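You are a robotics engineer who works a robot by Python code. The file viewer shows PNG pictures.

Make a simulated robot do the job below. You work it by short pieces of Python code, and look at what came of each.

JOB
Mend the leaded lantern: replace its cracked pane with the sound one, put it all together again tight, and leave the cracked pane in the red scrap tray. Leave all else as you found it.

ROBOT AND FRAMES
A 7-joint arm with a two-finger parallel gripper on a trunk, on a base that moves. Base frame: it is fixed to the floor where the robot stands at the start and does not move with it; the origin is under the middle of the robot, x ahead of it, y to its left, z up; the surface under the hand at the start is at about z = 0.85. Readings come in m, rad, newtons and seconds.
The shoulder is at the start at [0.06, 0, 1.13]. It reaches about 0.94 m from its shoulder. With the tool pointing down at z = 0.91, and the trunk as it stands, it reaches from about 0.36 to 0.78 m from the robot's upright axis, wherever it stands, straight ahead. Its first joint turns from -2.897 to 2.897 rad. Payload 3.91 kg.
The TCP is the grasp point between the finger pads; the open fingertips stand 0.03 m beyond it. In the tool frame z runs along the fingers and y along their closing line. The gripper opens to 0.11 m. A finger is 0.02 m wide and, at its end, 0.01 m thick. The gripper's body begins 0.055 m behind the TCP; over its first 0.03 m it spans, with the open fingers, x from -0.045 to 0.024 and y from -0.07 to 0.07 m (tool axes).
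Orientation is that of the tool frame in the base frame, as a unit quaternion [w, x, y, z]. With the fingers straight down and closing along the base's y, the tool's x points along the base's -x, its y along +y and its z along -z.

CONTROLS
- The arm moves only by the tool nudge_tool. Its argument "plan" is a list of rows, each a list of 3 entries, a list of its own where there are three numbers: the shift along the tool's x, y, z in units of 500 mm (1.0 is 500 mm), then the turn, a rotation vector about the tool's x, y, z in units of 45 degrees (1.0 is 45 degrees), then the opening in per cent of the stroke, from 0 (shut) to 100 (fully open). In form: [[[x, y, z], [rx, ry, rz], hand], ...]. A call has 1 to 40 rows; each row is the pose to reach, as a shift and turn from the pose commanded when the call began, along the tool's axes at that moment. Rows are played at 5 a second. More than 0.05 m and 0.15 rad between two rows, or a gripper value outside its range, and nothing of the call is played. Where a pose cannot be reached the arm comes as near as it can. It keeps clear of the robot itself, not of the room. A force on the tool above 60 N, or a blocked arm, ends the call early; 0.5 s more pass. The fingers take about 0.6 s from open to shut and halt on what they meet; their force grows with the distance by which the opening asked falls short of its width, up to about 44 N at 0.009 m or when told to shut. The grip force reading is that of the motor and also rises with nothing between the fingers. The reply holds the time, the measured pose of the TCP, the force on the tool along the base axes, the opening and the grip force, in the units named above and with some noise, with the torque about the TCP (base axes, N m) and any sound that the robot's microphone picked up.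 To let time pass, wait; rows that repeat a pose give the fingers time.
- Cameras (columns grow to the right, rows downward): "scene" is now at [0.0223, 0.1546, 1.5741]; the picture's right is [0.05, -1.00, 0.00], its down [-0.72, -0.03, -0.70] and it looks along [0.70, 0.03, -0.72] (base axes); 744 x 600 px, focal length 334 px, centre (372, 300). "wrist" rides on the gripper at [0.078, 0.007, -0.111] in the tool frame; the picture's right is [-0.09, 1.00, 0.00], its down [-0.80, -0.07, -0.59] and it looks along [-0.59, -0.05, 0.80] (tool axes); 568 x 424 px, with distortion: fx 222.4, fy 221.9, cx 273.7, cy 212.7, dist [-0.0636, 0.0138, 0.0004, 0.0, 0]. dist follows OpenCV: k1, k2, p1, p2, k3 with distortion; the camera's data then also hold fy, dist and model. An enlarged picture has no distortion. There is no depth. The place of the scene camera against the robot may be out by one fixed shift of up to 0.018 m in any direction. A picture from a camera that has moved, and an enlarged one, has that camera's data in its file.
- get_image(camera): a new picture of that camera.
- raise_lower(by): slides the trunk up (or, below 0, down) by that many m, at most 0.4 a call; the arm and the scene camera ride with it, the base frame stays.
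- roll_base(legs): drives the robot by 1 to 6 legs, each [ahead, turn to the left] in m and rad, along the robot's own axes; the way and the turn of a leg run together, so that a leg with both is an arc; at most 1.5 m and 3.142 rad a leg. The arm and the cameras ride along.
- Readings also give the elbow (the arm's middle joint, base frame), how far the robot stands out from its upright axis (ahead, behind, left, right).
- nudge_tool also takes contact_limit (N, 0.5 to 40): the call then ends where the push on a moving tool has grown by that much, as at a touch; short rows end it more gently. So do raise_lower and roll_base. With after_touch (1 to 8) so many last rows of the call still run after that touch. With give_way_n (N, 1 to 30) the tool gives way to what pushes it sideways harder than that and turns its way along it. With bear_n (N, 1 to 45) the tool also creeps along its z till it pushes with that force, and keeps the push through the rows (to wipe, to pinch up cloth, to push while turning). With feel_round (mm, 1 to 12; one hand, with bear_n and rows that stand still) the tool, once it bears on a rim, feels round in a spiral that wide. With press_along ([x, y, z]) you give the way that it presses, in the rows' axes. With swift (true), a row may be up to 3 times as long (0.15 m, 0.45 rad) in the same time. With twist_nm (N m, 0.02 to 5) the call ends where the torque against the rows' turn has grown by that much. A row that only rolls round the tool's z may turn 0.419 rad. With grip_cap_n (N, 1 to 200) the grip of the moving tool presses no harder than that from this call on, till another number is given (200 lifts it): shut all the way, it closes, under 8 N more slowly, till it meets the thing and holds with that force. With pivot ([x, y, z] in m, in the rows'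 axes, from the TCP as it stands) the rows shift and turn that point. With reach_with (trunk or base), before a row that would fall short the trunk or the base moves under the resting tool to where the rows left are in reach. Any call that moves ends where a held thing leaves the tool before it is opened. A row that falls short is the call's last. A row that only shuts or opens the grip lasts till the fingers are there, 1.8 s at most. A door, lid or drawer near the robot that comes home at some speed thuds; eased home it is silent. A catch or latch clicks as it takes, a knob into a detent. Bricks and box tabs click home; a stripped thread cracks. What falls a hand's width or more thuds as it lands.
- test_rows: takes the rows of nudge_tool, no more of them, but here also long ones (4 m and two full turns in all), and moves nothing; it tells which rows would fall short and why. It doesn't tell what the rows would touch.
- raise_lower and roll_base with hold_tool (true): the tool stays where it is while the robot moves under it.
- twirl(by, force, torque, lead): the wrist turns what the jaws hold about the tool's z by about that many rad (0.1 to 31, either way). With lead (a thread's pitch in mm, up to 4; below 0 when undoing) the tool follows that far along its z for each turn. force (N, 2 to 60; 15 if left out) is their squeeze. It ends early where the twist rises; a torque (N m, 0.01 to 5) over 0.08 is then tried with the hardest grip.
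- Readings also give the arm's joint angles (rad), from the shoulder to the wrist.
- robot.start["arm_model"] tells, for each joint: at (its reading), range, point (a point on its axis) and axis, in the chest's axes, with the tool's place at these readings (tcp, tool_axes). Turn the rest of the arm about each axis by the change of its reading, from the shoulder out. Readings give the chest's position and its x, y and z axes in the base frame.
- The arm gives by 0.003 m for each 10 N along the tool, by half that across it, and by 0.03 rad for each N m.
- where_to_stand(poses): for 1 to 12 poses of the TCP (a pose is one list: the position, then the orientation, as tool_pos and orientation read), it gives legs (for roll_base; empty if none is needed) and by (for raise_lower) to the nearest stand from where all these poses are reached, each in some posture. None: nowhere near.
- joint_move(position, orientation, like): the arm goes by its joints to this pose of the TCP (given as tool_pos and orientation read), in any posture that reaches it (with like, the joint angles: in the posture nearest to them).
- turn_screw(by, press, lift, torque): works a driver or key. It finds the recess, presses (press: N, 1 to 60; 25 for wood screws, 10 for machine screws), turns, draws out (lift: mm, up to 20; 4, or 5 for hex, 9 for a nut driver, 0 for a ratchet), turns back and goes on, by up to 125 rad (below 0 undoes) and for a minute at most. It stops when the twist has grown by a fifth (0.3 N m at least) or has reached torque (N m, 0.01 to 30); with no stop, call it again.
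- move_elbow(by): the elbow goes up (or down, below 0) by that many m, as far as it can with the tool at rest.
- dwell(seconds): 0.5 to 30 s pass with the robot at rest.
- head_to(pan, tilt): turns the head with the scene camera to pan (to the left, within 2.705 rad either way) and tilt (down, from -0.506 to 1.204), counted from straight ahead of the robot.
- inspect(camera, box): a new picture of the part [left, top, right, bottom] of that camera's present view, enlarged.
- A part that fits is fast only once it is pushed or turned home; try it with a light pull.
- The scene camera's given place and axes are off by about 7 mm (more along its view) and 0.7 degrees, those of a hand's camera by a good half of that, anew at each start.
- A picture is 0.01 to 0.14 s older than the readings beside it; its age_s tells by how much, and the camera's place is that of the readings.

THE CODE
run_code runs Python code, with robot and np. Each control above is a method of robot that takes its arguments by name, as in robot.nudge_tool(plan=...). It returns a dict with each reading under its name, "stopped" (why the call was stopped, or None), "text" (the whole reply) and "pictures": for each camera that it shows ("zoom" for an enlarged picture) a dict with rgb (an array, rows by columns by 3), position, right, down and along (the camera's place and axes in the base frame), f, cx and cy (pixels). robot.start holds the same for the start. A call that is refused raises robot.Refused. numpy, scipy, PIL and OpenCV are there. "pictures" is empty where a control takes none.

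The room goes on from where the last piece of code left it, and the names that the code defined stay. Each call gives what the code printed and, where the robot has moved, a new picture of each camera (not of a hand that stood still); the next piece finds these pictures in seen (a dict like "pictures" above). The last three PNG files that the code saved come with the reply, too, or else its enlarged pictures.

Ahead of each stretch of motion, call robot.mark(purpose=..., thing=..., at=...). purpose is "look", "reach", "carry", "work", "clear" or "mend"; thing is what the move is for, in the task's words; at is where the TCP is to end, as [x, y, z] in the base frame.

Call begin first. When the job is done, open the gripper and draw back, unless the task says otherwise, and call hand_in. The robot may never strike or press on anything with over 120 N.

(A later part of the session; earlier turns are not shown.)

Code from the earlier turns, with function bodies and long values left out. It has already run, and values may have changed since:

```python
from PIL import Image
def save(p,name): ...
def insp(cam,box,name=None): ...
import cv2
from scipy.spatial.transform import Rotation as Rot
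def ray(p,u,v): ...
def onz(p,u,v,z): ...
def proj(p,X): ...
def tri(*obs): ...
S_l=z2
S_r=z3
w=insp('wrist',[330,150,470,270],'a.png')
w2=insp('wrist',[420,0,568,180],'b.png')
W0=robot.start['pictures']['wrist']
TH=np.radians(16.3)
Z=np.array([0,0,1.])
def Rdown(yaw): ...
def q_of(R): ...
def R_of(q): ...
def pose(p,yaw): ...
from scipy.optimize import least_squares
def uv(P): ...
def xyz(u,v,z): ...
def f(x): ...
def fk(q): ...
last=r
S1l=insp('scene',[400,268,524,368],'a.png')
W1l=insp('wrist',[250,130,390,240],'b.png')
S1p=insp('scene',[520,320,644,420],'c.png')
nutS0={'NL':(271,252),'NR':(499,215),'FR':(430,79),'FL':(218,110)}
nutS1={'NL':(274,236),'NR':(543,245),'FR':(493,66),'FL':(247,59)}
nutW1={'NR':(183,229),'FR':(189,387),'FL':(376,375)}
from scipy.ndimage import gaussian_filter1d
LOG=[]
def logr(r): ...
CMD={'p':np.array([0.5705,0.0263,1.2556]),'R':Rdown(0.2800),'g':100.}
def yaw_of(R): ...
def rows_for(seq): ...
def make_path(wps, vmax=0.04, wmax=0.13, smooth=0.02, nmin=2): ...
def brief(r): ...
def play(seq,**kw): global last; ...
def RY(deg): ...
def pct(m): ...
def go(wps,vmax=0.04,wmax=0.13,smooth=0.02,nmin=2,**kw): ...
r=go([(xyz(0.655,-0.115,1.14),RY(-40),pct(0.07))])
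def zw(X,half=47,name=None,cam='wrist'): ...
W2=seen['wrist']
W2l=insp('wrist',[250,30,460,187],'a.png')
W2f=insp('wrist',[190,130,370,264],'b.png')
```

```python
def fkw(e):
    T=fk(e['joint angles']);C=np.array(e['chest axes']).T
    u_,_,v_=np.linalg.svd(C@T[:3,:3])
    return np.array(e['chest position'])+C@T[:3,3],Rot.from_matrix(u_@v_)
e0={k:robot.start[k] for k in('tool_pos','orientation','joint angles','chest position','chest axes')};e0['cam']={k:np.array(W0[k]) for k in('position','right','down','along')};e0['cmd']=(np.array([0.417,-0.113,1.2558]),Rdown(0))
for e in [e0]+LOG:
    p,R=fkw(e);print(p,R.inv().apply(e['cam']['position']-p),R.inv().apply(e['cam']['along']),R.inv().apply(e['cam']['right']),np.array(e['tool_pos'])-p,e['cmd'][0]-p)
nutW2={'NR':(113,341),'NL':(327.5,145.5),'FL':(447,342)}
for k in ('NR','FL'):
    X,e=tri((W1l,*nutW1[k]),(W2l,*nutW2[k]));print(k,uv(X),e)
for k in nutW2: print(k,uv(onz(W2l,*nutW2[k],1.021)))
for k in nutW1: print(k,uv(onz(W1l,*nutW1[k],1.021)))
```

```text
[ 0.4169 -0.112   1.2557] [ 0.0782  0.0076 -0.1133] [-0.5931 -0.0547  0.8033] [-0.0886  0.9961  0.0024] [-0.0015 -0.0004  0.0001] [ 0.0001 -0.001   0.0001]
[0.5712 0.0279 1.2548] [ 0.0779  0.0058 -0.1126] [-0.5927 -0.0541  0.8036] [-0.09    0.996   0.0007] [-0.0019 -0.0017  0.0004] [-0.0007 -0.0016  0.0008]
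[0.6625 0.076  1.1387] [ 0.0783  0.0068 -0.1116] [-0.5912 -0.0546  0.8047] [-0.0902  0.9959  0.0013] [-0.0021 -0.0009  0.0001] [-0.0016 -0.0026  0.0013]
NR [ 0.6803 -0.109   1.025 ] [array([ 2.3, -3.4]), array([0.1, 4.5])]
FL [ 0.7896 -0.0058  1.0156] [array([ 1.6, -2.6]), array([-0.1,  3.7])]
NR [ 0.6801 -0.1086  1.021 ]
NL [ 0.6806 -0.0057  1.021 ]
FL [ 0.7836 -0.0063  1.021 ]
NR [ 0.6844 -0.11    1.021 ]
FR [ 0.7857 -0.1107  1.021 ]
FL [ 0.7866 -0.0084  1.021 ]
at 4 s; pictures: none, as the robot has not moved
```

```python
r=go([(xyz(0.682,-0.110,1.075),RY(-90),pct(0.04))])
W3=robot.get_image(camera='wrist')['pictures']['wrist']
W3a=zw(xyz(0.682,-0.110,1.03),60,'a.png')
W3b=zw(xyz(0.73,-0.05,1.02),150,'b.png')
S3l=insp('scene',[410,240,534,340],'c.png')
```

```text
stopped: None | t 6.8 | uvz [ 0.6824 -0.1111  1.0747] yaw -90.0 | F [0.6, -0.3, -0.2] T [0.02, 0.02, -0.02] | open 0.0403 0.0 | q [0.164, 0.424, -0.023, 1.796, 0.014, 0.923, 1.377]
   > joints allow a turn about the tool's z of: [2.443, -5.236]
at 7 s; pictures: scene, wrist, a.png, b.png, c.png
```

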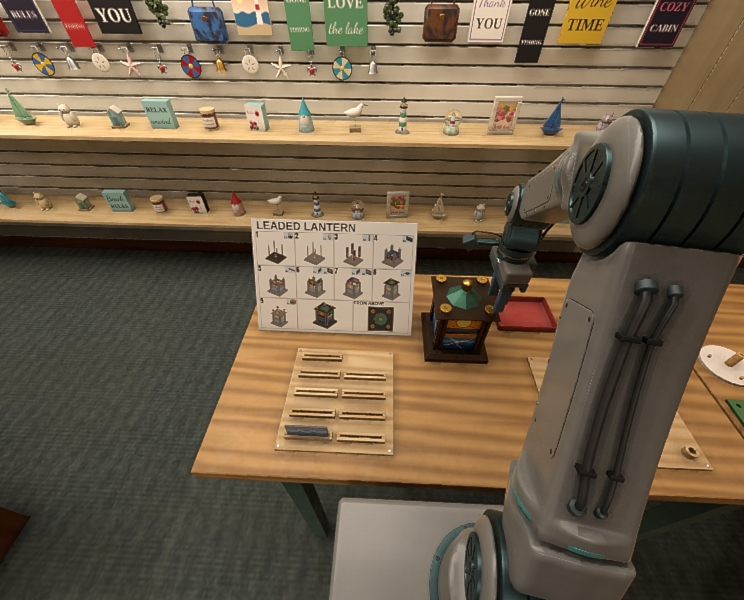

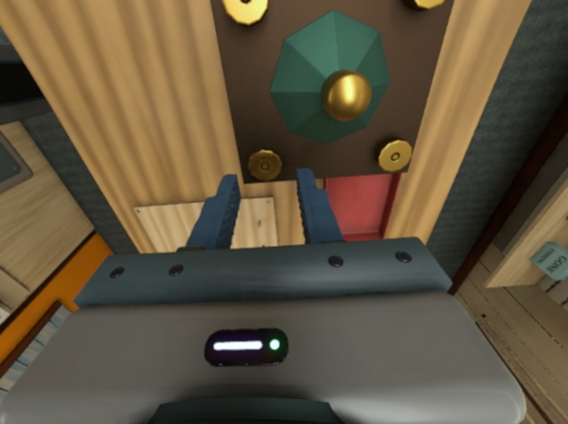

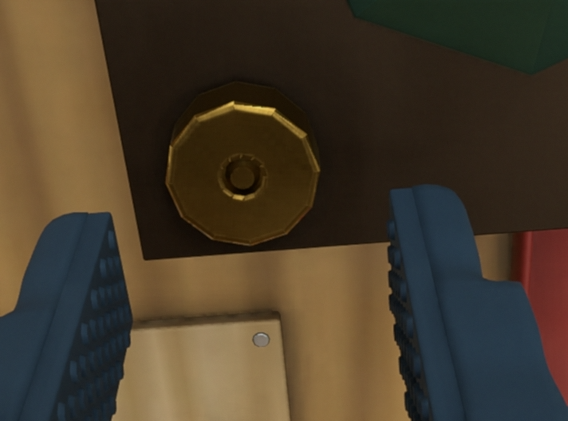

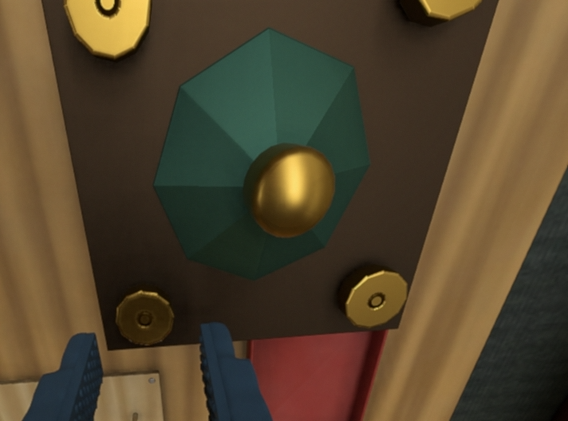

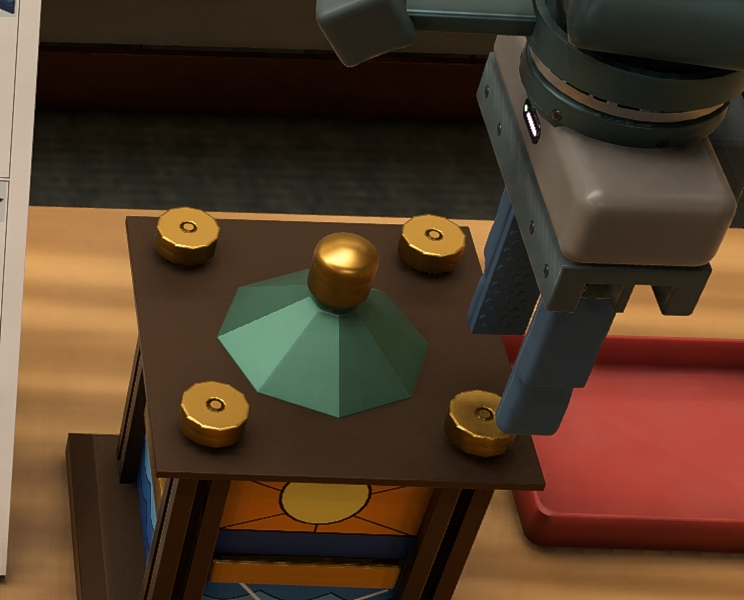

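```python
W3f=insp('wrist',[220,158,315,229],'a.png')
W3c=insp('wrist',[350,120,445,191],'b.png')
W3d=insp('wrist',[115,180,290,311],'c.png')
```

```text
at 7 s; pictures: a.png, b.png, c.png
```

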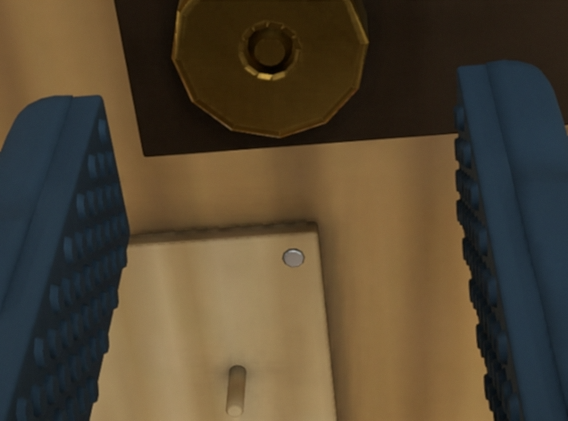

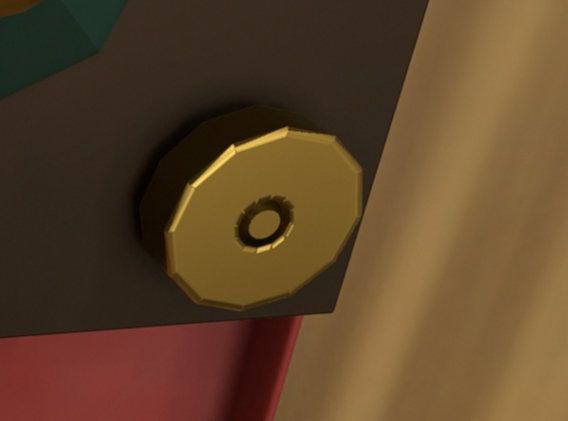

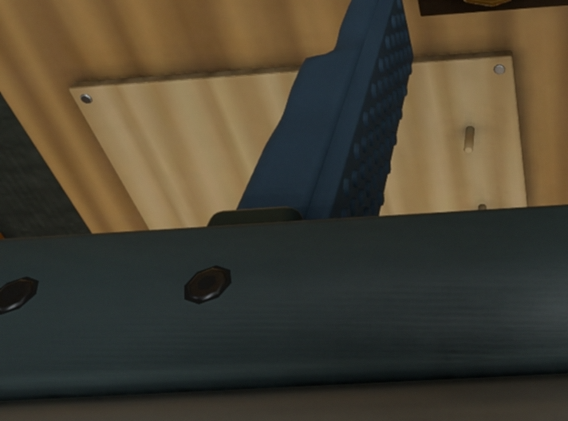

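```python
OBS=[];FOBS=[]
def ob(p,cam,**kw):
    for k,v in kw.items(): OBS.append((p,cam,k,np.array(v,float)))
ob(S_l,'s',NR=(499,215),NL=(271,252),FR=(430,79),FL=(218,110),RNR=(559,268),RFR=(457,71),RFL=(163,115),RNL=(232,319))
ob(S1l,'s',NR=(543,245),NL=(274,236),FR=(493,66),FL=(247,59),RNR=(603,316),RFR=(526,58),RFL=(185,48),RNL=(216,304))
ob(W1l,'w',NR=(183,229),FR=(189,387),FL=(376,375),RNR=(134,177),RFR=(150,401),RFL=(405,385),KFR=(519,43))
ob(w,'w',NL=(371,268),RNL=(397,215),KFR=(415,64))
ob(W2l,'w',NR=(113,341),NL=(327.5,145.5),FL=(447,342),RNR=(41,327),RFL=(497,330),RNL=(336,33))
ob(W2f,'w',NR=(319,81),RNR=(230,66),BFL=(113,118))
ob(W3f,'w',NR=(269,47),RNR=(143,156),BFL=(293,258))
ob(W3c,'w',FR=(264,224),RFR=(333,312))
ob(W3b,'w',NL=(108,3))
ob(S1p,'s',BFL=(66,235))
ob(S_r,'s',KFR=(560,37),KNR=(643,439),KFL=(124,116))
ob(w2,'w',KFR=(247,393),KNR=(266,148),KFL=(495,317))
FOBS=[(W3f,0.0402,1,-1,(101,96)),(W3f,0.0402,-1,-1,(130,234)),(W3f,0.0402,1,1,(458,67)),
(W2f,0.0701,1,-1,(83,146)),(W2f,0.0701,-1,-1,(102,216)),(W2f,0.0701,1,1,(404,123)),(W2f,0.0701,-1,1,(401,190)),
(w,0.1101,1,1,(97,60)),(w,0.1101,-1,1,(88,140)),(W1l,0.1101,1,1,(387,139)),(W1l,0.1101,-1,1,(378,228))]
def camR(p):
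    M=np.array([p['right'],p['down'],p['along']]).T;a,_,b=np.linalg.svd(M);return a@b
al=np.array([-0.5920,-0.0540,0.8041]);ri=np.array([-0.0897,0.9960,0.0008]);ri-=al*(ri@al)/(al@al);al/=np.linalg.norm(al);ri/=np.linalg.norm(ri)
RTC=np.array([ri,np.cross(al,ri),al]).T;PTC=np.array([0.078,0.007,-0.1115])
def corr(p,d,n=None):
    R=camR(p);q=dict(p);pos=np.array(p['position'])+R@d[:3];R=R@Rot.from_rotvec(d[3:]).as_matrix()
    if n is not None: pos=pos+n[:3];R=Rot.from_rotvec(n[3:]).as_matrix()@R
    q['position']=pos;q['right'],q['down'],q['along']=R.T;return q
def intool(p,d):
    q=dict(p);q['position']=PTC;q['right'],q['down'],q['along']=RTC.T;return corr(q,d)
def vkey(p): return tuple(np.round(np.r_[p['position'],p['along']],4))
def BA(verbose=True):
    global DW,DS,PT,FG,VN
    names=sorted({o[2] for o in OBS});views=sorted({vkey(o[0]) for o in OBS})
    P0=[tri(*[(o[0],*o[3]) for o in OBS if o[2]==n])[0] for n in names]
    x0=np.r_[np.zeros(12),0.0095,0.0005,0.03,np.ravel(P0),np.zeros(6*len(views))]
    vi=[views.index(vkey(o[0])) for o in OBS];ni=[names.index(o[2]) for o in OBS]
    def f(x):
        dw,ds,fg=x[:6],x[6:12],x[12:15];P=x[15:15+3*len(names)].reshape(-1,3);N=x[15+3*len(names):].reshape(-1,6)
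        res=[]
        for o,a,b in zip(OBS,vi,ni):
            res+=list((proj(corr(o[0],dw if o[1]=='w' else ds,N[a]),P[b])-o[3])/1.0)
        for p,op,sx,sy,px in FOBS:
            res+=list((proj(intool(p,dw),[sx*fg[0],sy*(op/2+fg[1]),fg[2]])-px)/1.5)
        res+=list(dw/np.r_[[0.003]*3,[0.005]*3])+list(ds/np.r_[[0.012]*3,[0.01]*3])+list((fg-[0.0095,0.0005,0.03])/[0.001,0.001,0.0007])+list((N/np.r_[[0.0007]*3,[0.001]*3]).ravel())
        return np.array(res)
    s=least_squares(f,x0,x_scale=0.001);x=s.x
    DW,DS,FG=x[:6],x[6:12],x[12:15];PT=dict(zip(names,x[15:15+3*len(names)].reshape(-1,3)));VN=dict(zip(views,x[15+3*len(names):].reshape(-1,6)))
    sd=np.sqrt(np.diag(np.linalg.inv(s.jac.T@s.jac)))
    if verbose:
        print('cost',2*s.cost,len(s.fun)-len(x));print('DW',DW,sd[:6]);print('DS',DS,'FG',FG)
        for i,n in enumerate(names): print(n,uv(PT[n]),sd[15+3*i:18+3*i])
        print('res',np.round(s.fun[:2*len(OBS)+2*len(FOBS)],1))
        for v in views: print(v[:3],VN[v]*1000)
BA()
def cw(p): return corr(p,DW,VN.get(vkey(p)))
def cs(p): return corr(p,DS,VN.get(vkey(p)))
def tw(p): return intool(p,DW)
T=tw(W3f);print('cam in tool',T['position'])
for z in (0.052,0.053,0.054,0.055,0.056): print(z,onz(T,269,47,z))
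for e in LOG[-1:]:
    p,R=fkw(e);print(uv(p),R.inv().apply(e['cam']['position']-p),R.inv().apply(e['cam']['along']),R.inv().apply(e['cam']['right']),np.array(e['tool_pos'])-p,e['cmd'][0]-p)
```

```text
cost 55.37593834629852 82
DW [ 0.0043 -0.0002  0.0021  0.0005 -0.0005 -0.0004] [0.0004 0.0005 0.001  0.002  0.002  0.0017]
DS [-0.0085 -0.0013  0.0011  0.002   0.0056  0.0014] FG [0.0094 0.0009 0.0299]
BFL [ 0.6655 -0.2478  0.8593] [0.0008 0.0011 0.0022]
FL [ 0.7803 -0.0061  1.0267] [0.0011 0.0008 0.0015]
FR [ 0.7806 -0.106   1.026 ] [0.0011 0.0006 0.0015]
KFL [0.6686 0.3456 0.8596] [0.0016 0.0024 0.003 ]
KFR [0.6688 0.1123 0.8581] [0.0011 0.0012 0.0023]
KNR [0.4245 0.1135 0.8591] [0.0011 0.0012 0.0026]
NL [ 0.6807 -0.0057  1.0268] [0.0006 0.0006 0.0013]
NR [ 0.6801 -0.1049  1.0267] [0.0006 0.0005 0.0013]
RFL [0.802  0.0153 1.0122] [0.0012 0.0008 0.0016]
RFR [ 0.8022 -0.1278  1.0119] [0.0012 0.0007 0.0016]
RNL [0.6589 0.0161 1.0123] [0.0007 0.0007 0.0014]
RNR [ 0.6581 -0.1266  1.0128] [0.0006 0.0006 0.0013]
res [-1.3  1.1 -0.5 -0.4 -0.1  0.6 -0.2  0.2  1.  -1.9  1.5  0.1 -0.6 -0.5  0.   1.1 -1.3  0.2  0.4  0.1 -0.5 -0.1  0.1 -0.4  0.5  0.1  0.5 -0.2  0.5
  0.4  0.3 -0.4  1.1 -0.8  0.1  0.6  0.1 -0.2 -0.1 -0.6  0.5  1.3 -0.9 -0.3 -0.3 -0.1 -0.7 -0.1  0.3  0.6  0.2 -0.2 -0.3 -0.3 -0.5  0.1 -0.2  0.
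 -0.4  1.2  0.5 -0.2  0.1  0.   0.5 -0.3 -0.4 -0.9  0.   0.6  0.4  1.5  0.1 -1.  -0.2  0.  -0.   0.2 -0.2 -0.6 -0.1 -0.6 -0.3  0.2 -0.1 -0.2 -0.
 -0.1  0.   0.1 -0.  -0.  -0.1 -0.1  0.1  0.2  0.1  0.6 -0.4 -1.7  0.2  0.5  0.2  0.3  0.2  0.2 -0.2 -1.9  0.2  2.3  0.2  0.2 -0.2  0.5  0.4 -0.5
 -0.8  0.2]
(np.float64(0.0223), np.float64(0.1546), np.float64(1.5741)) [-0.2257  0.3084 -0.056   0.1147  0.3148  0.3525]
(np.float64(0.1171), np.float64(0.1739), np.float64(1.574)) [ 0.2988 -0.2044  0.0565 -0.0451 -0.3632 -0.4014]
(np.float64(0.3387), np.float64(-0.1043), np.float64(1.3689)) [ 0.3483 -0.2021  0.1911  0.0972 -0.3004 -0.3739]
(np.float64(0.4947), np.float64(0.0119), np.float64(1.3674)) [-0.564   0.6134 -0.171   0.1649  0.2181  0.3469]
(np.float64(0.5934), np.float64(0.1135), np.float64(1.2503)) [-0.6451 -0.5077 -0.0684 -0.3424  0.1237  0.1389]
(np.float64(0.6697), np.float64(0.1628), np.float64(1.1877)) [ 0.7877 -0.0076  0.0479  0.2213  0.0628  0.1735]
cam in tool [ 0.0766  0.0112 -0.1097]
0.052 [ 0.004  -0.0025  0.052 ]
0.053 [ 0.0035 -0.0026  0.053 ]
0.054 [ 0.0031 -0.0026  0.054 ]
0.055 [ 0.0026 -0.0027  0.055 ]
0.056 [ 0.0022 -0.0028  0.056 ]
[ 0.683 -0.11   1.074] [ 0.0785  0.0051 -0.1135] [-0.5934 -0.0512  0.8032] [-0.0877  0.9961 -0.0013] [-0.0003 -0.0013  0.0007] [-0.001  -0.0003  0.001 ]
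at 7 s; pictures: none, as the robot has not moved
```

```python
r=go([(xyz(0.6797,-0.1046,1.0455),RY(-90),pct(0.04))],vmax=0.015)
W4=insp('wrist',[220,155,315,226],'a.png')
S4=insp('scene',[430,260,554,360],'b.png')
def circ_tool(c,rad,n=60):
    a=np.linspace(0,2*np.pi,n);return np.c_[c[0]+rad*np.cos(a),c[1]+rad*np.sin(a),np.full(n,c[2])]
def draw(p,q,polys,name,col=(255,0,0)):
    im=np.ascontiguousarray(np.asarray(p['rgb']).astype('uint8')).copy()
    for P in polys:
        px=proj(q,P)
        if len(px)==1: cv2.drawMarker(im,tuple(int(round(a)) for a in px[0]),col,cv2.MARKER_CROSS,9,1)
        else: cv2.polylines(im,[np.round(px*16).astype(np.int32)],False,col,1,cv2.LINE_AA,4)
    Image.fromarray(im).save(name)
draw(W4,tw(W4),[circ_tool([0,0,0.0188],0.0125),np.array([[0,0,0.0188]])],'c.png')
```

```text
stopped: None | t 8.0 | uvz [ 0.6807 -0.1035  1.0452] yaw -90.0 | F [0.9, -0.2, 0.1] T [-0.03, -0.01, 0.02] | open 0.0403 0.0 | q [0.15, 0.459, -0.023, 1.84, 0.016, 0.843, 1.389]
   > joints allow a turn about the tool's z of: [2.443, -5.236]
at 8 s; pictures: scene, wrist, a.png, b.png, c.png
```

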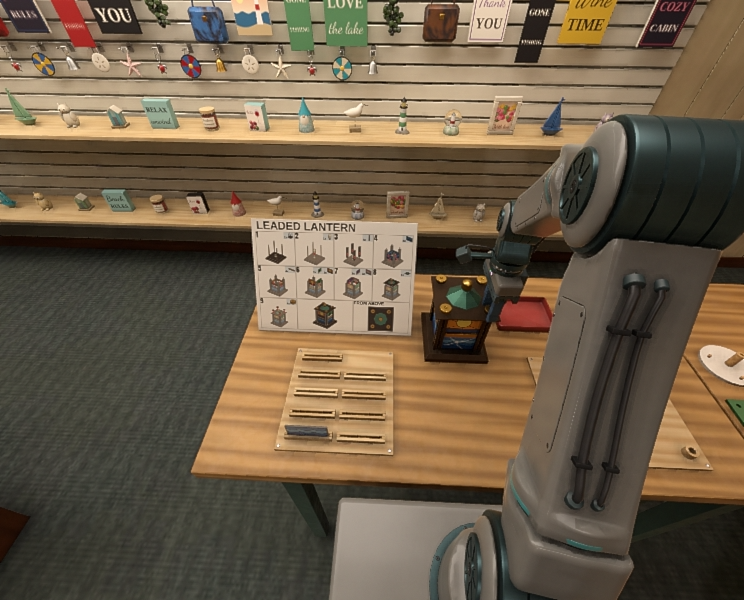

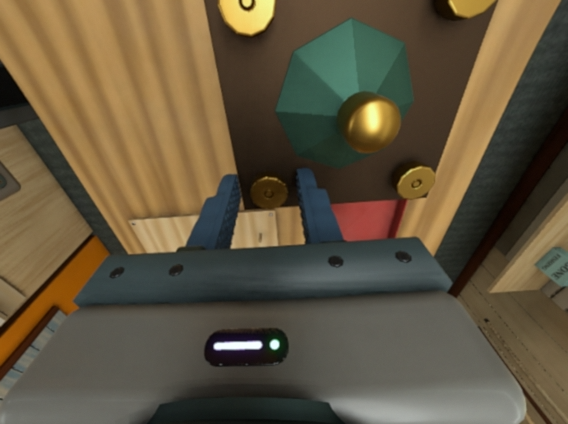

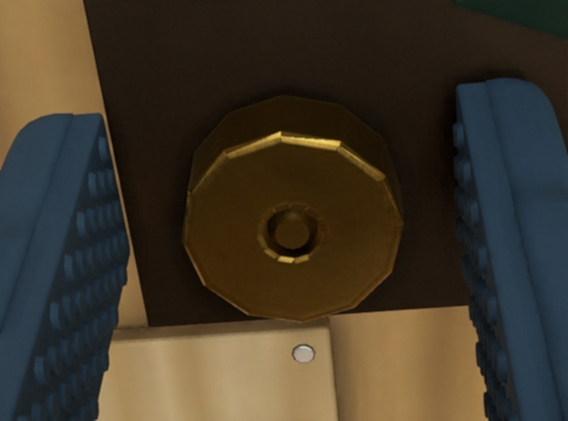

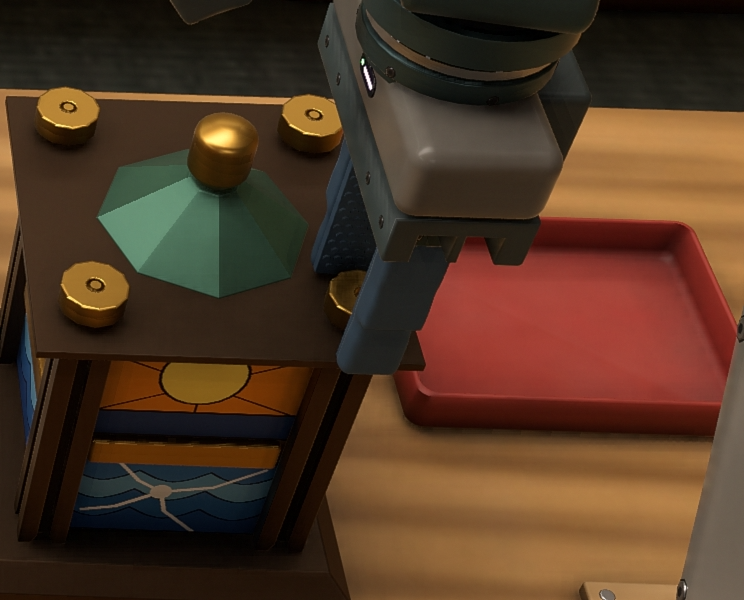

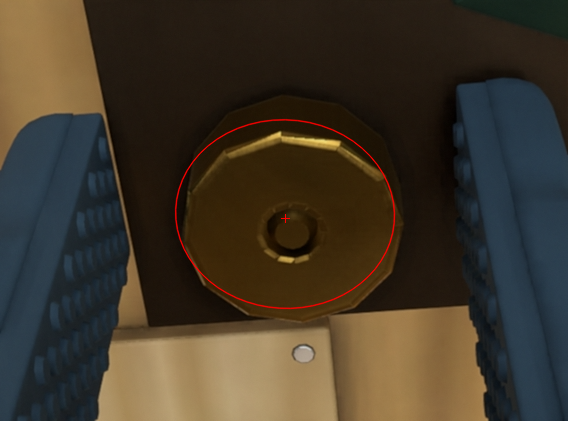

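```python
W4c=insp('wrist',[365,145,460,216],'a.png')
W4n=insp('wrist',[200,0,295,71],'b.png')
for e in LOG[-2:]:
    p,R=fkw(e);print(uv(p),R.inv().apply(e['cam']['position']-p),R.inv().apply(e['cam']['along']),R.inv().apply(e['cam']['right']),uv(e['tool_pos']),uv(e['cmd'][0]),uv(e['cam']['position']))
```

```text
[ 0.683 -0.11   1.074] [ 0.0785  0.0051 -0.1135] [-0.5934 -0.0512  0.8032] [-0.0877  0.9961 -0.0013] [ 0.6824 -0.1111  1.0747] [ 0.682 -0.11   1.075] [ 0.6885 -0.0317  1.1877]
[ 0.6805 -0.1024  1.044 ] [ 0.0773  0.0071 -0.1138] [-0.5946 -0.0521  0.8023] [-0.0868  0.9962  0.0004] [ 0.6807 -0.1035  1.0452] [ 0.6797 -0.1046  1.0455] [ 0.6878 -0.0254  1.1579]
at 8 s; pictures: a.png, b.png
```

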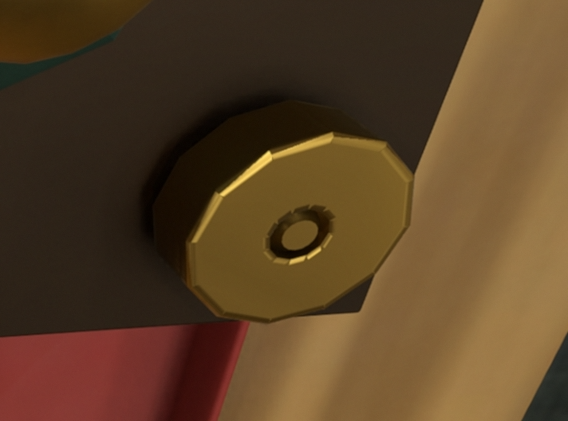

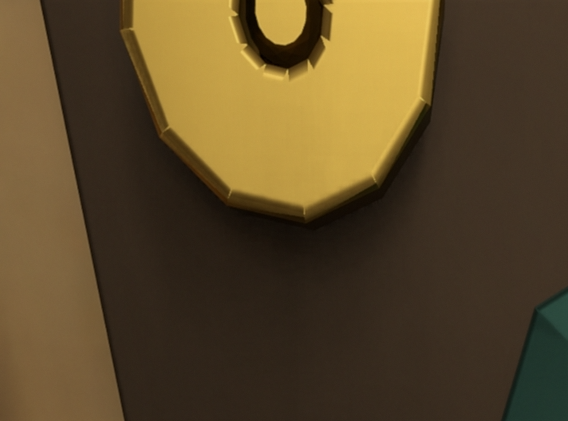

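```python
ob(W4,'w',NR=(292,232),RNR=(148,325),BFL=(303,353))
ob(W4c,'w',FR=(299,235),RFR=(359,311))
ob(W4n,'w',NL=(282,11))
BA()
def toolpose(p):
    q=cw(p);T=tw(p);R=camR(q)@camR(T).T;return q['position']-R@T['position'],Rot.from_matrix(R)
for p in (W3f,W4):
    tp,tR=toolpose(p);print('tool',uv(tp),(tR*RY(-90).inv()).as_rotvec(),'nut in tool',tR.inv().apply(PT['NR']-tp),'roof',tR.inv().apply(PT['RNR']-tp))
```

```text
cost 62.29162452885173 94
DW [ 0.0043 -0.0003  0.0022 -0.     -0.0005 -0.0001] [0.0003 0.0005 0.0009 0.0019 0.0019 0.0017]
DS [-0.0091 -0.0019  0.001   0.0017  0.0063  0.0016] FG [0.0094 0.0009 0.0299]
BFL [ 0.666  -0.2483  0.8591] [0.0006 0.0011 0.0019]
FL [ 0.7808 -0.0063  1.0267] [0.0011 0.0007 0.0014]
FR [ 0.7809 -0.1063  1.0262] [0.0009 0.0006 0.0013]
KFL [0.6693 0.3456 0.8595] [0.0015 0.0023 0.0028]
KFR [0.6693 0.1122 0.858 ] [0.001  0.0011 0.0022]
KNR [0.425  0.1136 0.8587] [0.001  0.0012 0.0024]
NL [ 0.6812 -0.0057  1.0267] [0.0005 0.0005 0.0012]
NR [ 0.6806 -0.1052  1.0268] [0.0005 0.0005 0.0011]
RFL [0.8026 0.0151 1.0122] [0.0011 0.0008 0.0015]
RFR [ 0.8025 -0.128   1.012 ] [0.001  0.0006 0.0014]
RNL [0.6594 0.0159 1.0123] [0.0006 0.0006 0.0013]
RNR [ 0.6586 -0.1269  1.0127] [0.0005 0.0005 0.0011]
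res [-1.2  0.9 -0.6 -0.4  0.   0.6 -0.2  0.2  1.  -1.8  1.5  0.1 -0.7 -0.5  0.1  1.2 -1.1  0.   0.2  0.1 -0.5  0.1  0.1 -0.4  0.4  0.1  0.5 -0.   0.5
  0.4  0.4 -0.4  1.  -0.6  0.1  0.5  0.1 -0.2 -0.2 -0.6  0.5  1.1 -0.9 -0.3 -0.3 -0.1 -0.6 -0.   0.3  0.7  0.1 -0.2 -0.3 -0.2 -0.3  0.1 -0.2 -0.
 -0.4  1.2  0.4 -0.3  0.2  0.   0.5 -0.1 -0.4 -0.9 -0.2  0.6  0.8  1.9  0.4 -1.2 -0.   0.1 -0.4  0.3 -0.4 -0.6 -0.1 -1.6 -0.2  0.  -0.2 -0.2 -0.
 -0.1  0.   0.1 -0.  -0.  -0.1 -0.1  0.1  0.2 -0.5 -0.6 -0.3  0.1 -0.2 -0.2  0.4 -0.1  0.3  0.  -0.   0.4  0.2  0.7 -0.4 -1.7  0.1  0.5  0.2  0.3
  0.2  0.2 -0.2 -1.9  0.2  2.3  0.2  0.1 -0.2  0.4  0.4 -0.6 -0.7  0.1]
(np.float64(0.0223), np.float64(0.1546), np.float64(1.5741)) [-0.2495  0.3251 -0.048   0.1634  0.32    0.3392]
(np.float64(0.1171), np.float64(0.1739), np.float64(1.574)) [ 0.3266 -0.2116  0.0502 -0.0951 -0.3802 -0.3949]
(np.float64(0.3387), np.float64(-0.1043), np.float64(1.3689)) [ 0.3985 -0.2381  0.2089  0.0509 -0.3492 -0.4165]
(np.float64(0.4947), np.float64(0.0119), np.float64(1.3674)) [-0.3897  0.4986 -0.1144  0.0968  0.1186  0.2999]
(np.float64(0.5934), np.float64(0.1135), np.float64(1.2503)) [-0.3596 -0.5098  0.1748 -0.4225  0.0155  0.1029]
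(np.float64(0.6673), np.float64(0.1687), np.float64(1.1579)) [-0.9693  0.2111 -0.3219  0.2098  0.0732  0.1066]
(np.float64(0.6697), np.float64(0.1628), np.float64(1.1877)) [ 1.2431 -0.0753  0.0504  0.1997  0.0033  0.0312]
tool [ 0.6827 -0.1101  1.0762] [ 0.0008 -0.0007 -0.0001] nut in tool [ 0.0048 -0.0022  0.0494] roof [-0.0168 -0.0242  0.0635]
tool [ 0.6801 -0.103   1.0462] [-0.0009 -0.0004  0.001 ] nut in tool [-0.0022  0.0005  0.0194] roof [-0.0238 -0.0215  0.0335]
at 8 s; pictures: none, as the robot has not moved
```

```python
r=go([(xyz(0.6801,-0.1063,1.0448),RY(-90),pct(0.033))],vmax=0.015)
BOX=[220,155,315,226]
W5=insp('wrist',BOX,'a.png')
draw(W5,tw(W5),[circ_tool([0,0,0.0187],0.0125),np.array([[0,0,0.0187]])],'c.png')
def st():
    e=LOG[-1];p,R=fkw(e);print('fk',uv(p),'read',uv(e['tool_pos']),'cmd',uv(e['cmd'][0]),'cam',uv(e['cam']['position']-R.apply(PTC)),'tilt',(R*e['cmd'][1].inv()).as_rotvec())
st()
```

```text
stopped: None | t 8.6 | uvz [ 0.6803 -0.1059  1.0454] yaw -90.0 | F [-0.6, 0.2, -0.5] T [0.02, 0.01, 0.01] | open 0.0332 0.0 | q [0.155, 0.459, -0.024, 1.834, 0.016, 0.846, 1.382]
   > joints allow a turn about the tool's z of: [2.443, -5.236]
fk [ 0.6818 -0.1057  1.0457] read [ 0.6803 -0.1059  1.0454] cmd [ 0.6801 -0.1063  1.0448] cam [ 0.6816 -0.1055  1.0463] tilt [ 0.0016 -0.0026 -0.0008]
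at 9 s; pictures: scene, wrist, a.png, c.png
```

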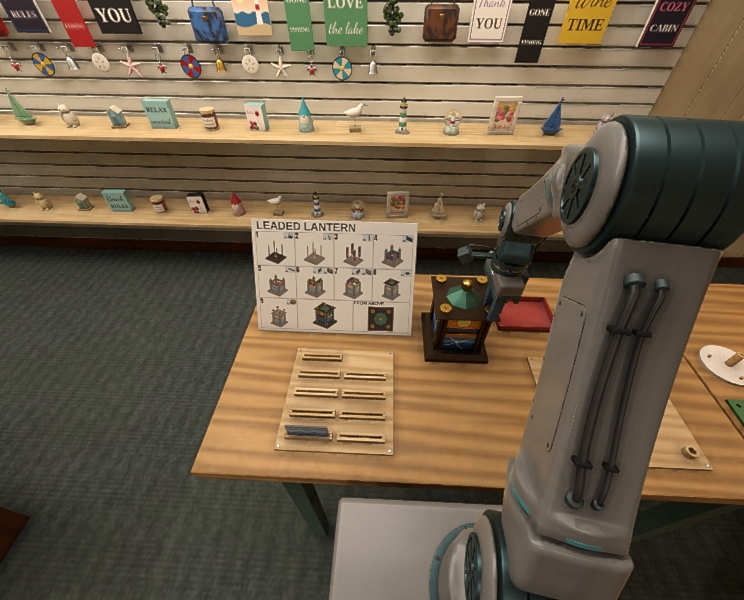

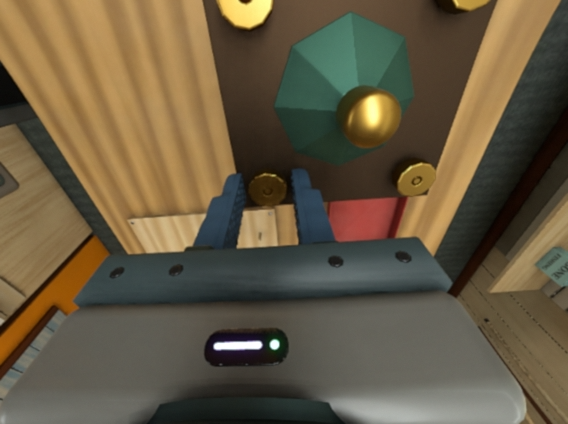

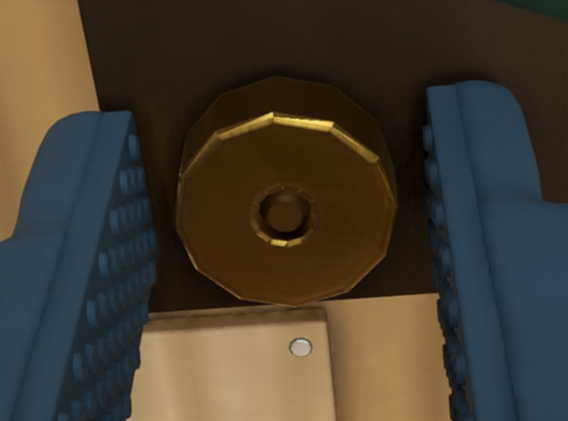

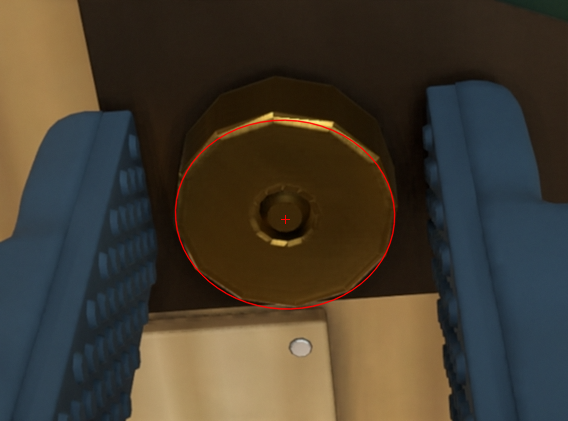

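```python
def tw_call(**kw):
    global last
    r=robot.twirl(**kw);last=r;logr(r);brief(r)
    e=LOG[-1];p,R=fkw(e);print('fk',uv(p),'tilt',R.as_matrix()[:,2])
    return r
robot.mark(purpose="work",thing="near right nut of the lantern",at=list(xyz(0.680,-0.106,1.055)))
r=tw_call(by=-6.28,force=20,torque=0.6,lead=-1.0)
W6=insp('wrist',BOX,'a.png')
S6=insp('scene',[400,268,524,368],'b.png')
draw(W6,tw(W6),[circ_tool([0,0,0.0187],0.0125),np.array([[0,0,0.0187]])],'c.png')
```

```text
stopped: None | t 30.6 | uvz [ 0.6789 -0.1079  1.0466] yaw 89.6 | F [0.9, 0.1, -0.7] T [-0.02, 0.01, -0.03] | open 0.0402 0.1 | q [0.621, 0.524, 0.583, 1.834, -0.36, 0.892, -1.44]
   > mean force: [0.06, 0.0, 0.18]
   > fingers rolled: -6.283
   > strokes: 3
fk [ 0.6812 -0.1051  1.0454] tilt [-0.0016  0.0011 -1.    ]
at 31 s; pictures: scene, wrist, a.png, b.png, c.png
```

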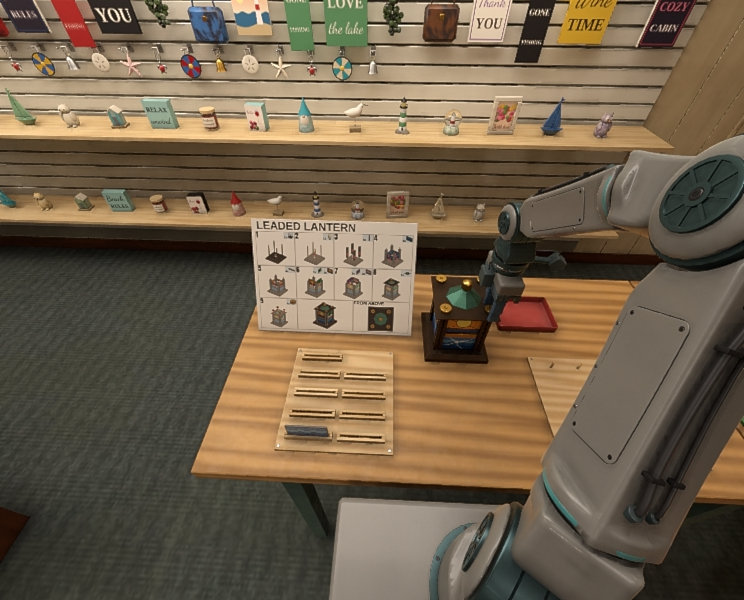

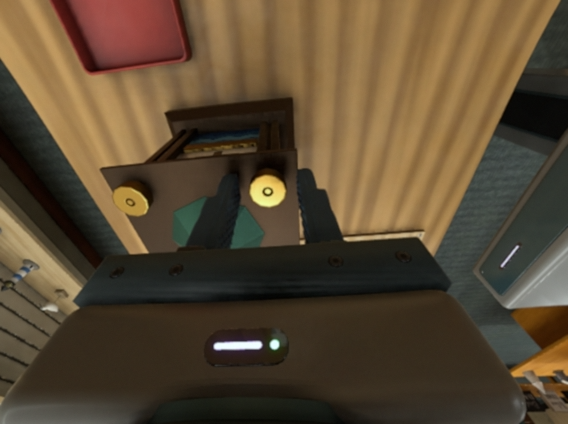

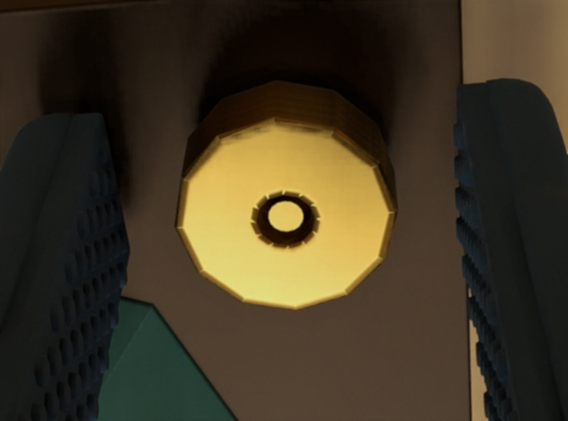

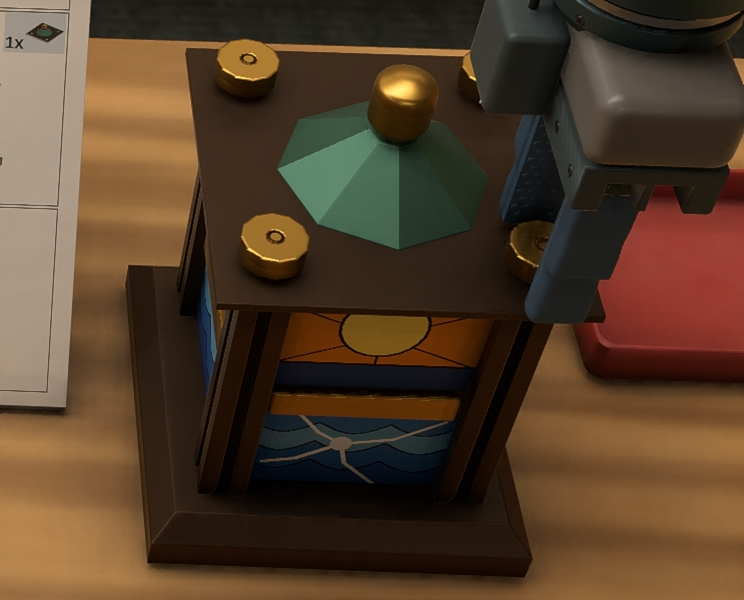

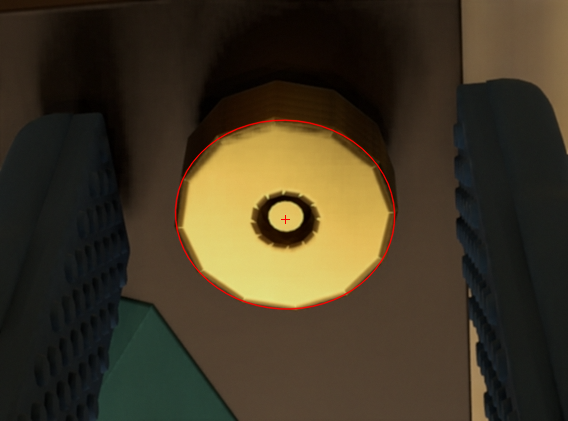

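```python
import time;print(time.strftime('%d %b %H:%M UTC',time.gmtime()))
r=tw_call(by=-31,force=15,torque=0.6,lead=-1.0)
W7=insp('wrist',BOX,'a.png')
S7=insp('scene',[400,268,524,368],'b.png')
draw(W7,tw(W7),[circ_tool([0,0,0.0187],0.0125),np.array([[0,0,0.0187]])],'c.png')
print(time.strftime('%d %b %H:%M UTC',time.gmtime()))
```

```text
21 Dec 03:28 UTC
stopped: None | t 99.6 | uvz [ 0.6804 -0.1045  1.049 ] yaw -169.6 | F [-0.3, -0.2, 0.1] T [0.03, -0.02, -0.04] | open 0.0393 0.0 | q [0.817, 0.613, 0.876, 1.834, -0.579, 0.97, -3.012]
   > mean force: [-0.01, 0.24, 0.12]
   > fingers rolled: -17.453
   > strokes: 7
fk [ 0.6809 -0.1043  1.0489] tilt [ 0.0022 -0.0103 -0.9999]
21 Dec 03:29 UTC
at 100 s; pictures: scene, wrist, a.png, b.png, c.png
```

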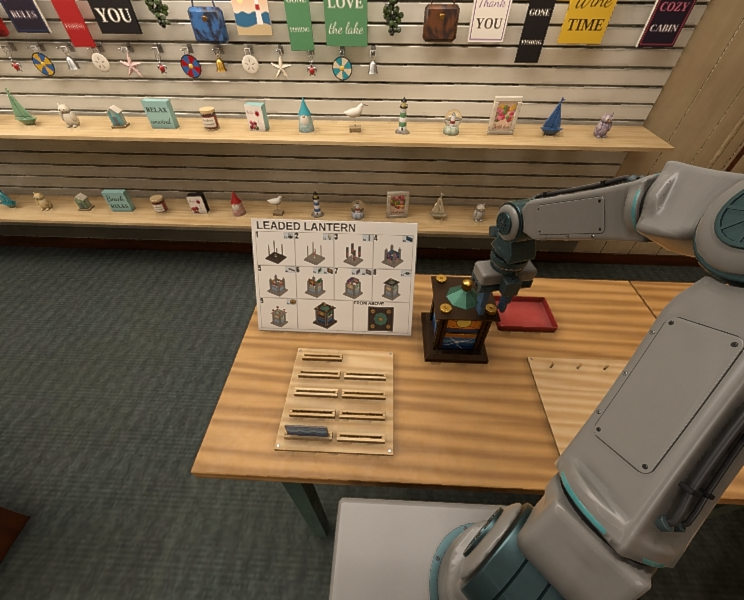

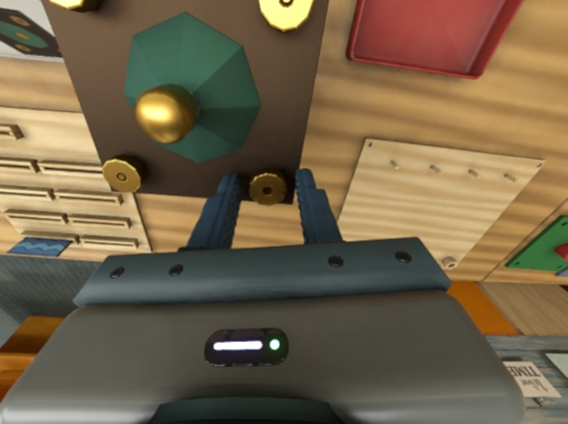

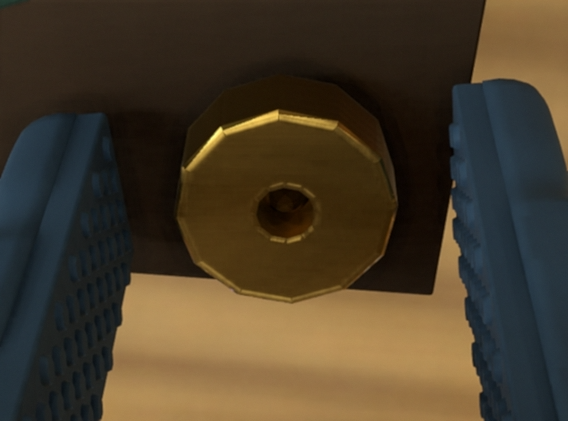

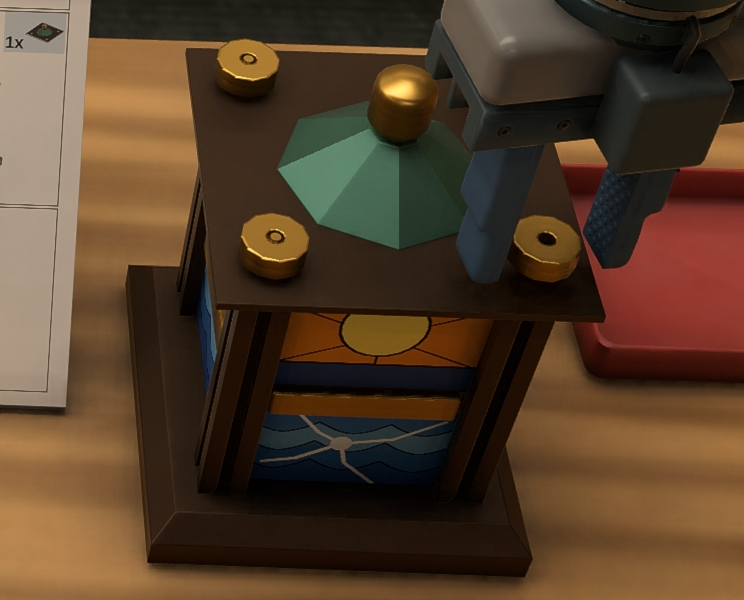

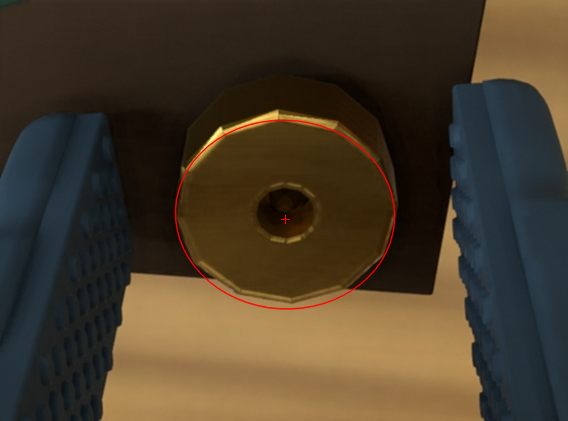

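```python
print(last['text']);print([k for k in last.keys()])
for dz in (0,0.002,0.003,0.004,0.005): print(dz,proj(cs(S7),PT['NR']+dz*Z))
print(proj(cs(S7),PT['NL']))
```

```text
clock: 99.6
tool_pos: [0.6824, 0.0907, 1.049]
orientation: [0.006, 0.973, 0.231, 0.0]
ft_force: [-0.3, -0.2, 0.1]
mean force: [-0.01, 0.24, 0.12]
ft_torque: [0.03, -0.02, -0.04]
opening: 0.0393
gripper_force: 0.0
joint angles: [0.817, 0.613, 0.876, 1.834, -0.579, 0.97, -3.012]
elbow: [0.4175, -0.0636, 1.4279]
trunk travel left (down, up): [-0.575, 0.035]
robot x, y, heading: [0.14, 0.0214, 0.282]
stands out: [0.644, 0.25, 0.258, 0.258]
chest position: [0.1391, 0.02, 1.1297]
chest axes: [[0.9605, 0.2782, -0.0001], [-0.2782, 0.9605, 0.0], [0.0001, 0.0, 1.0]]
head pan, tilt: [0.047, 0.799]
fingers rolled: -17.453
strokes: 7
['stopped', 'text', 'clock', 'tool_pos', 'orientation', 'ft_force', 'mean force', 'ft_torque', 'opening', 'gripper_force', 'joint angles', 'elbow', 'trunk travel left (down, up)', 'robot x, y, heading', 'stands out', 'chest position', 'chest axes', 'head pan, tilt', 'fingers rolled', 'strokes', 'pictures']
0 [544.5138 243.8747]
0.002 [545.8991 240.2292]
0.003 [546.5938 238.4012]
0.004 [547.2898 236.5697]
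0.005 [547.9871 234.7347]
[276.8581 234.7923]
at 100 s; pictures: none, as the robot has not moved
```

```python
r=tw_call(by=-31,force=15,torque=0.6,lead=-1.0)
W8=insp('wrist',BOX,'a.png')
S8=insp('scene',[400,268,524,368],'b.png')
```

```text
stopped: it has come off its thread and is still held | t 115.9 | uvz [ 0.6798 -0.1049  1.0537] yaw -169.5 | F [0.5, 0.3, -0.1] T [0.02, -0.01, 0.01] | open 0.0251 13.1 | q [0.883, 0.649, 0.981, 1.833, -0.653, 1.016, -2.957]
   > fingers rolled: -3.142
   > strokes: 2
   > stopped: it has come off its thread and is still held
fk [ 0.6801 -0.1051  1.0549] tilt [ 0.0052 -0.0156 -0.9999]
at 116 s; pictures: scene, wrist, a.png, b.png
```

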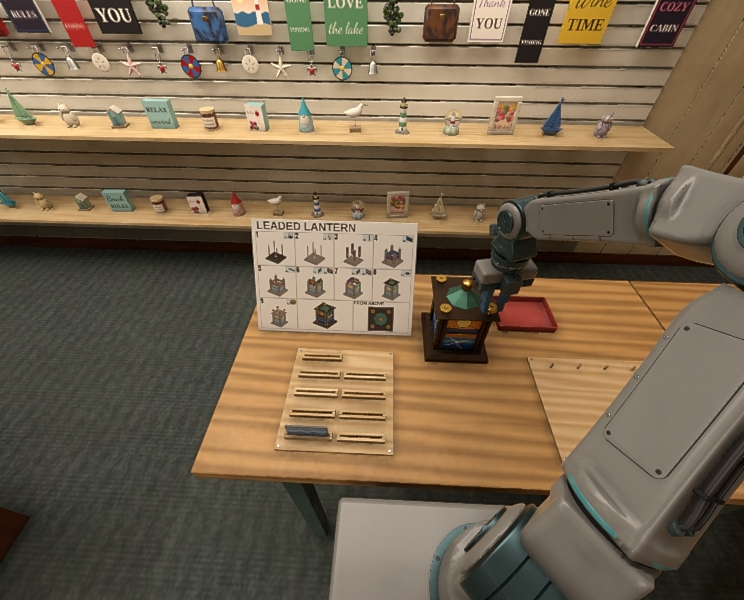

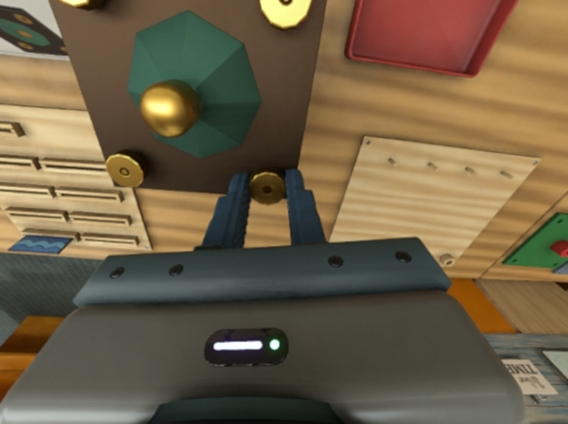

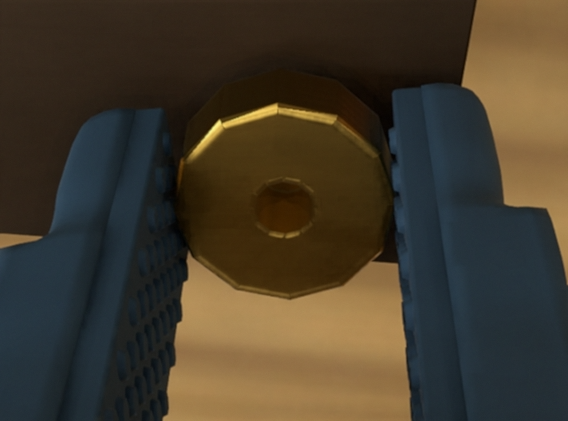

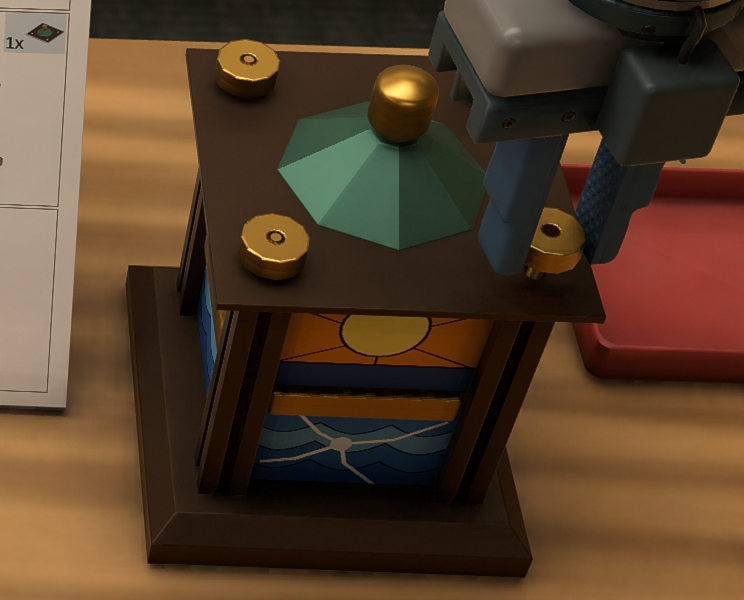

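```python
for uvp in [(185,283),(344,288),(505,294),(665,301)]: print(uv(onz(cs(S1p),*uvp,0.857)))
def meas(e=None):
    e=e or LOG[-1];p,R=fkw(e)
    Rc=Rot.from_matrix(camR(e['cam'])@RTC.T);pc=e['cam']['position']-Rc.apply(PTC)
    Rm=Rot.concatenate([R,Rc,R_of(e['orientation'])]).mean()
    return (p+pc+np.array(e['tool_pos']))/3,Rm
def sync(g=None):
    CMD['p'],CMD['R']=meas()
    if g is not None: CMD['g']=g
    print('sync',uv(CMD['p']),CMD['R'].as_matrix()[:,2])
sync(pct(0.021))
p0=CMD['p'].copy();R0=CMD['R']
NUTP=[xyz(0.605,-0.285-0.05*i,0) for i in range(4)]
GN=pct(0.020)
robot.mark(purpose="carry",thing="near right nut of the lantern",at=list(NUTP[0]+0.888*Z))
seq=[(p0+dz*Z,R0,GN) for dz in (0.003,0.009,0.017)]
save_cmd=dict(CMD);CMD['p']=seq[-1][0]
seq+=make_path([(xyz(0.675,-0.125,1.095),RY(178),GN),(xyz(0.625,-0.25,1.04),RY(130),GN),(NUTP[0]+0.94*Z,RY(92),GN),(NUTP[0]+0.900*Z,RY(90),GN)])
CMD.update(save_cmd)
r=play(seq);st()
Wn=insp('wrist',BOX,'a.png')
Sn=insp('scene',[400,268,524,368],'b.png')
```

```text
[ 0.6452 -0.2925  0.857 ]
[ 0.6453 -0.3584  0.857 ]
[ 0.645  -0.4246  0.857 ]
[ 0.6442 -0.49    0.857 ]
sync [ 0.6794 -0.1053  1.055 ] [ 0.0039 -0.0156 -0.9999]
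stopped: None | t 120.1 | uvz [ 0.6039 -0.2854  0.8999] yaw 90.0 | F [-0.1, -0.1, -0.7] T [-0.02, 0.02, 0.0] | open 0.0253 21.4 | q [0.922, 0.775, 0.449, 1.908, -0.588, 0.59, -1.658]
   > joints allow a turn about the tool's z of: [6.109, -1.745]
fk [ 0.6046 -0.2847  0.8992] read [ 0.6039 -0.2854  0.8999] cmd [ 0.605 -0.285  0.9  ] cam [ 0.604  -0.285   0.8999] tilt [-0.0053 -0.0004 -0.0006]
at 120 s; pictures: scene, wrist, a.png, b.png
```

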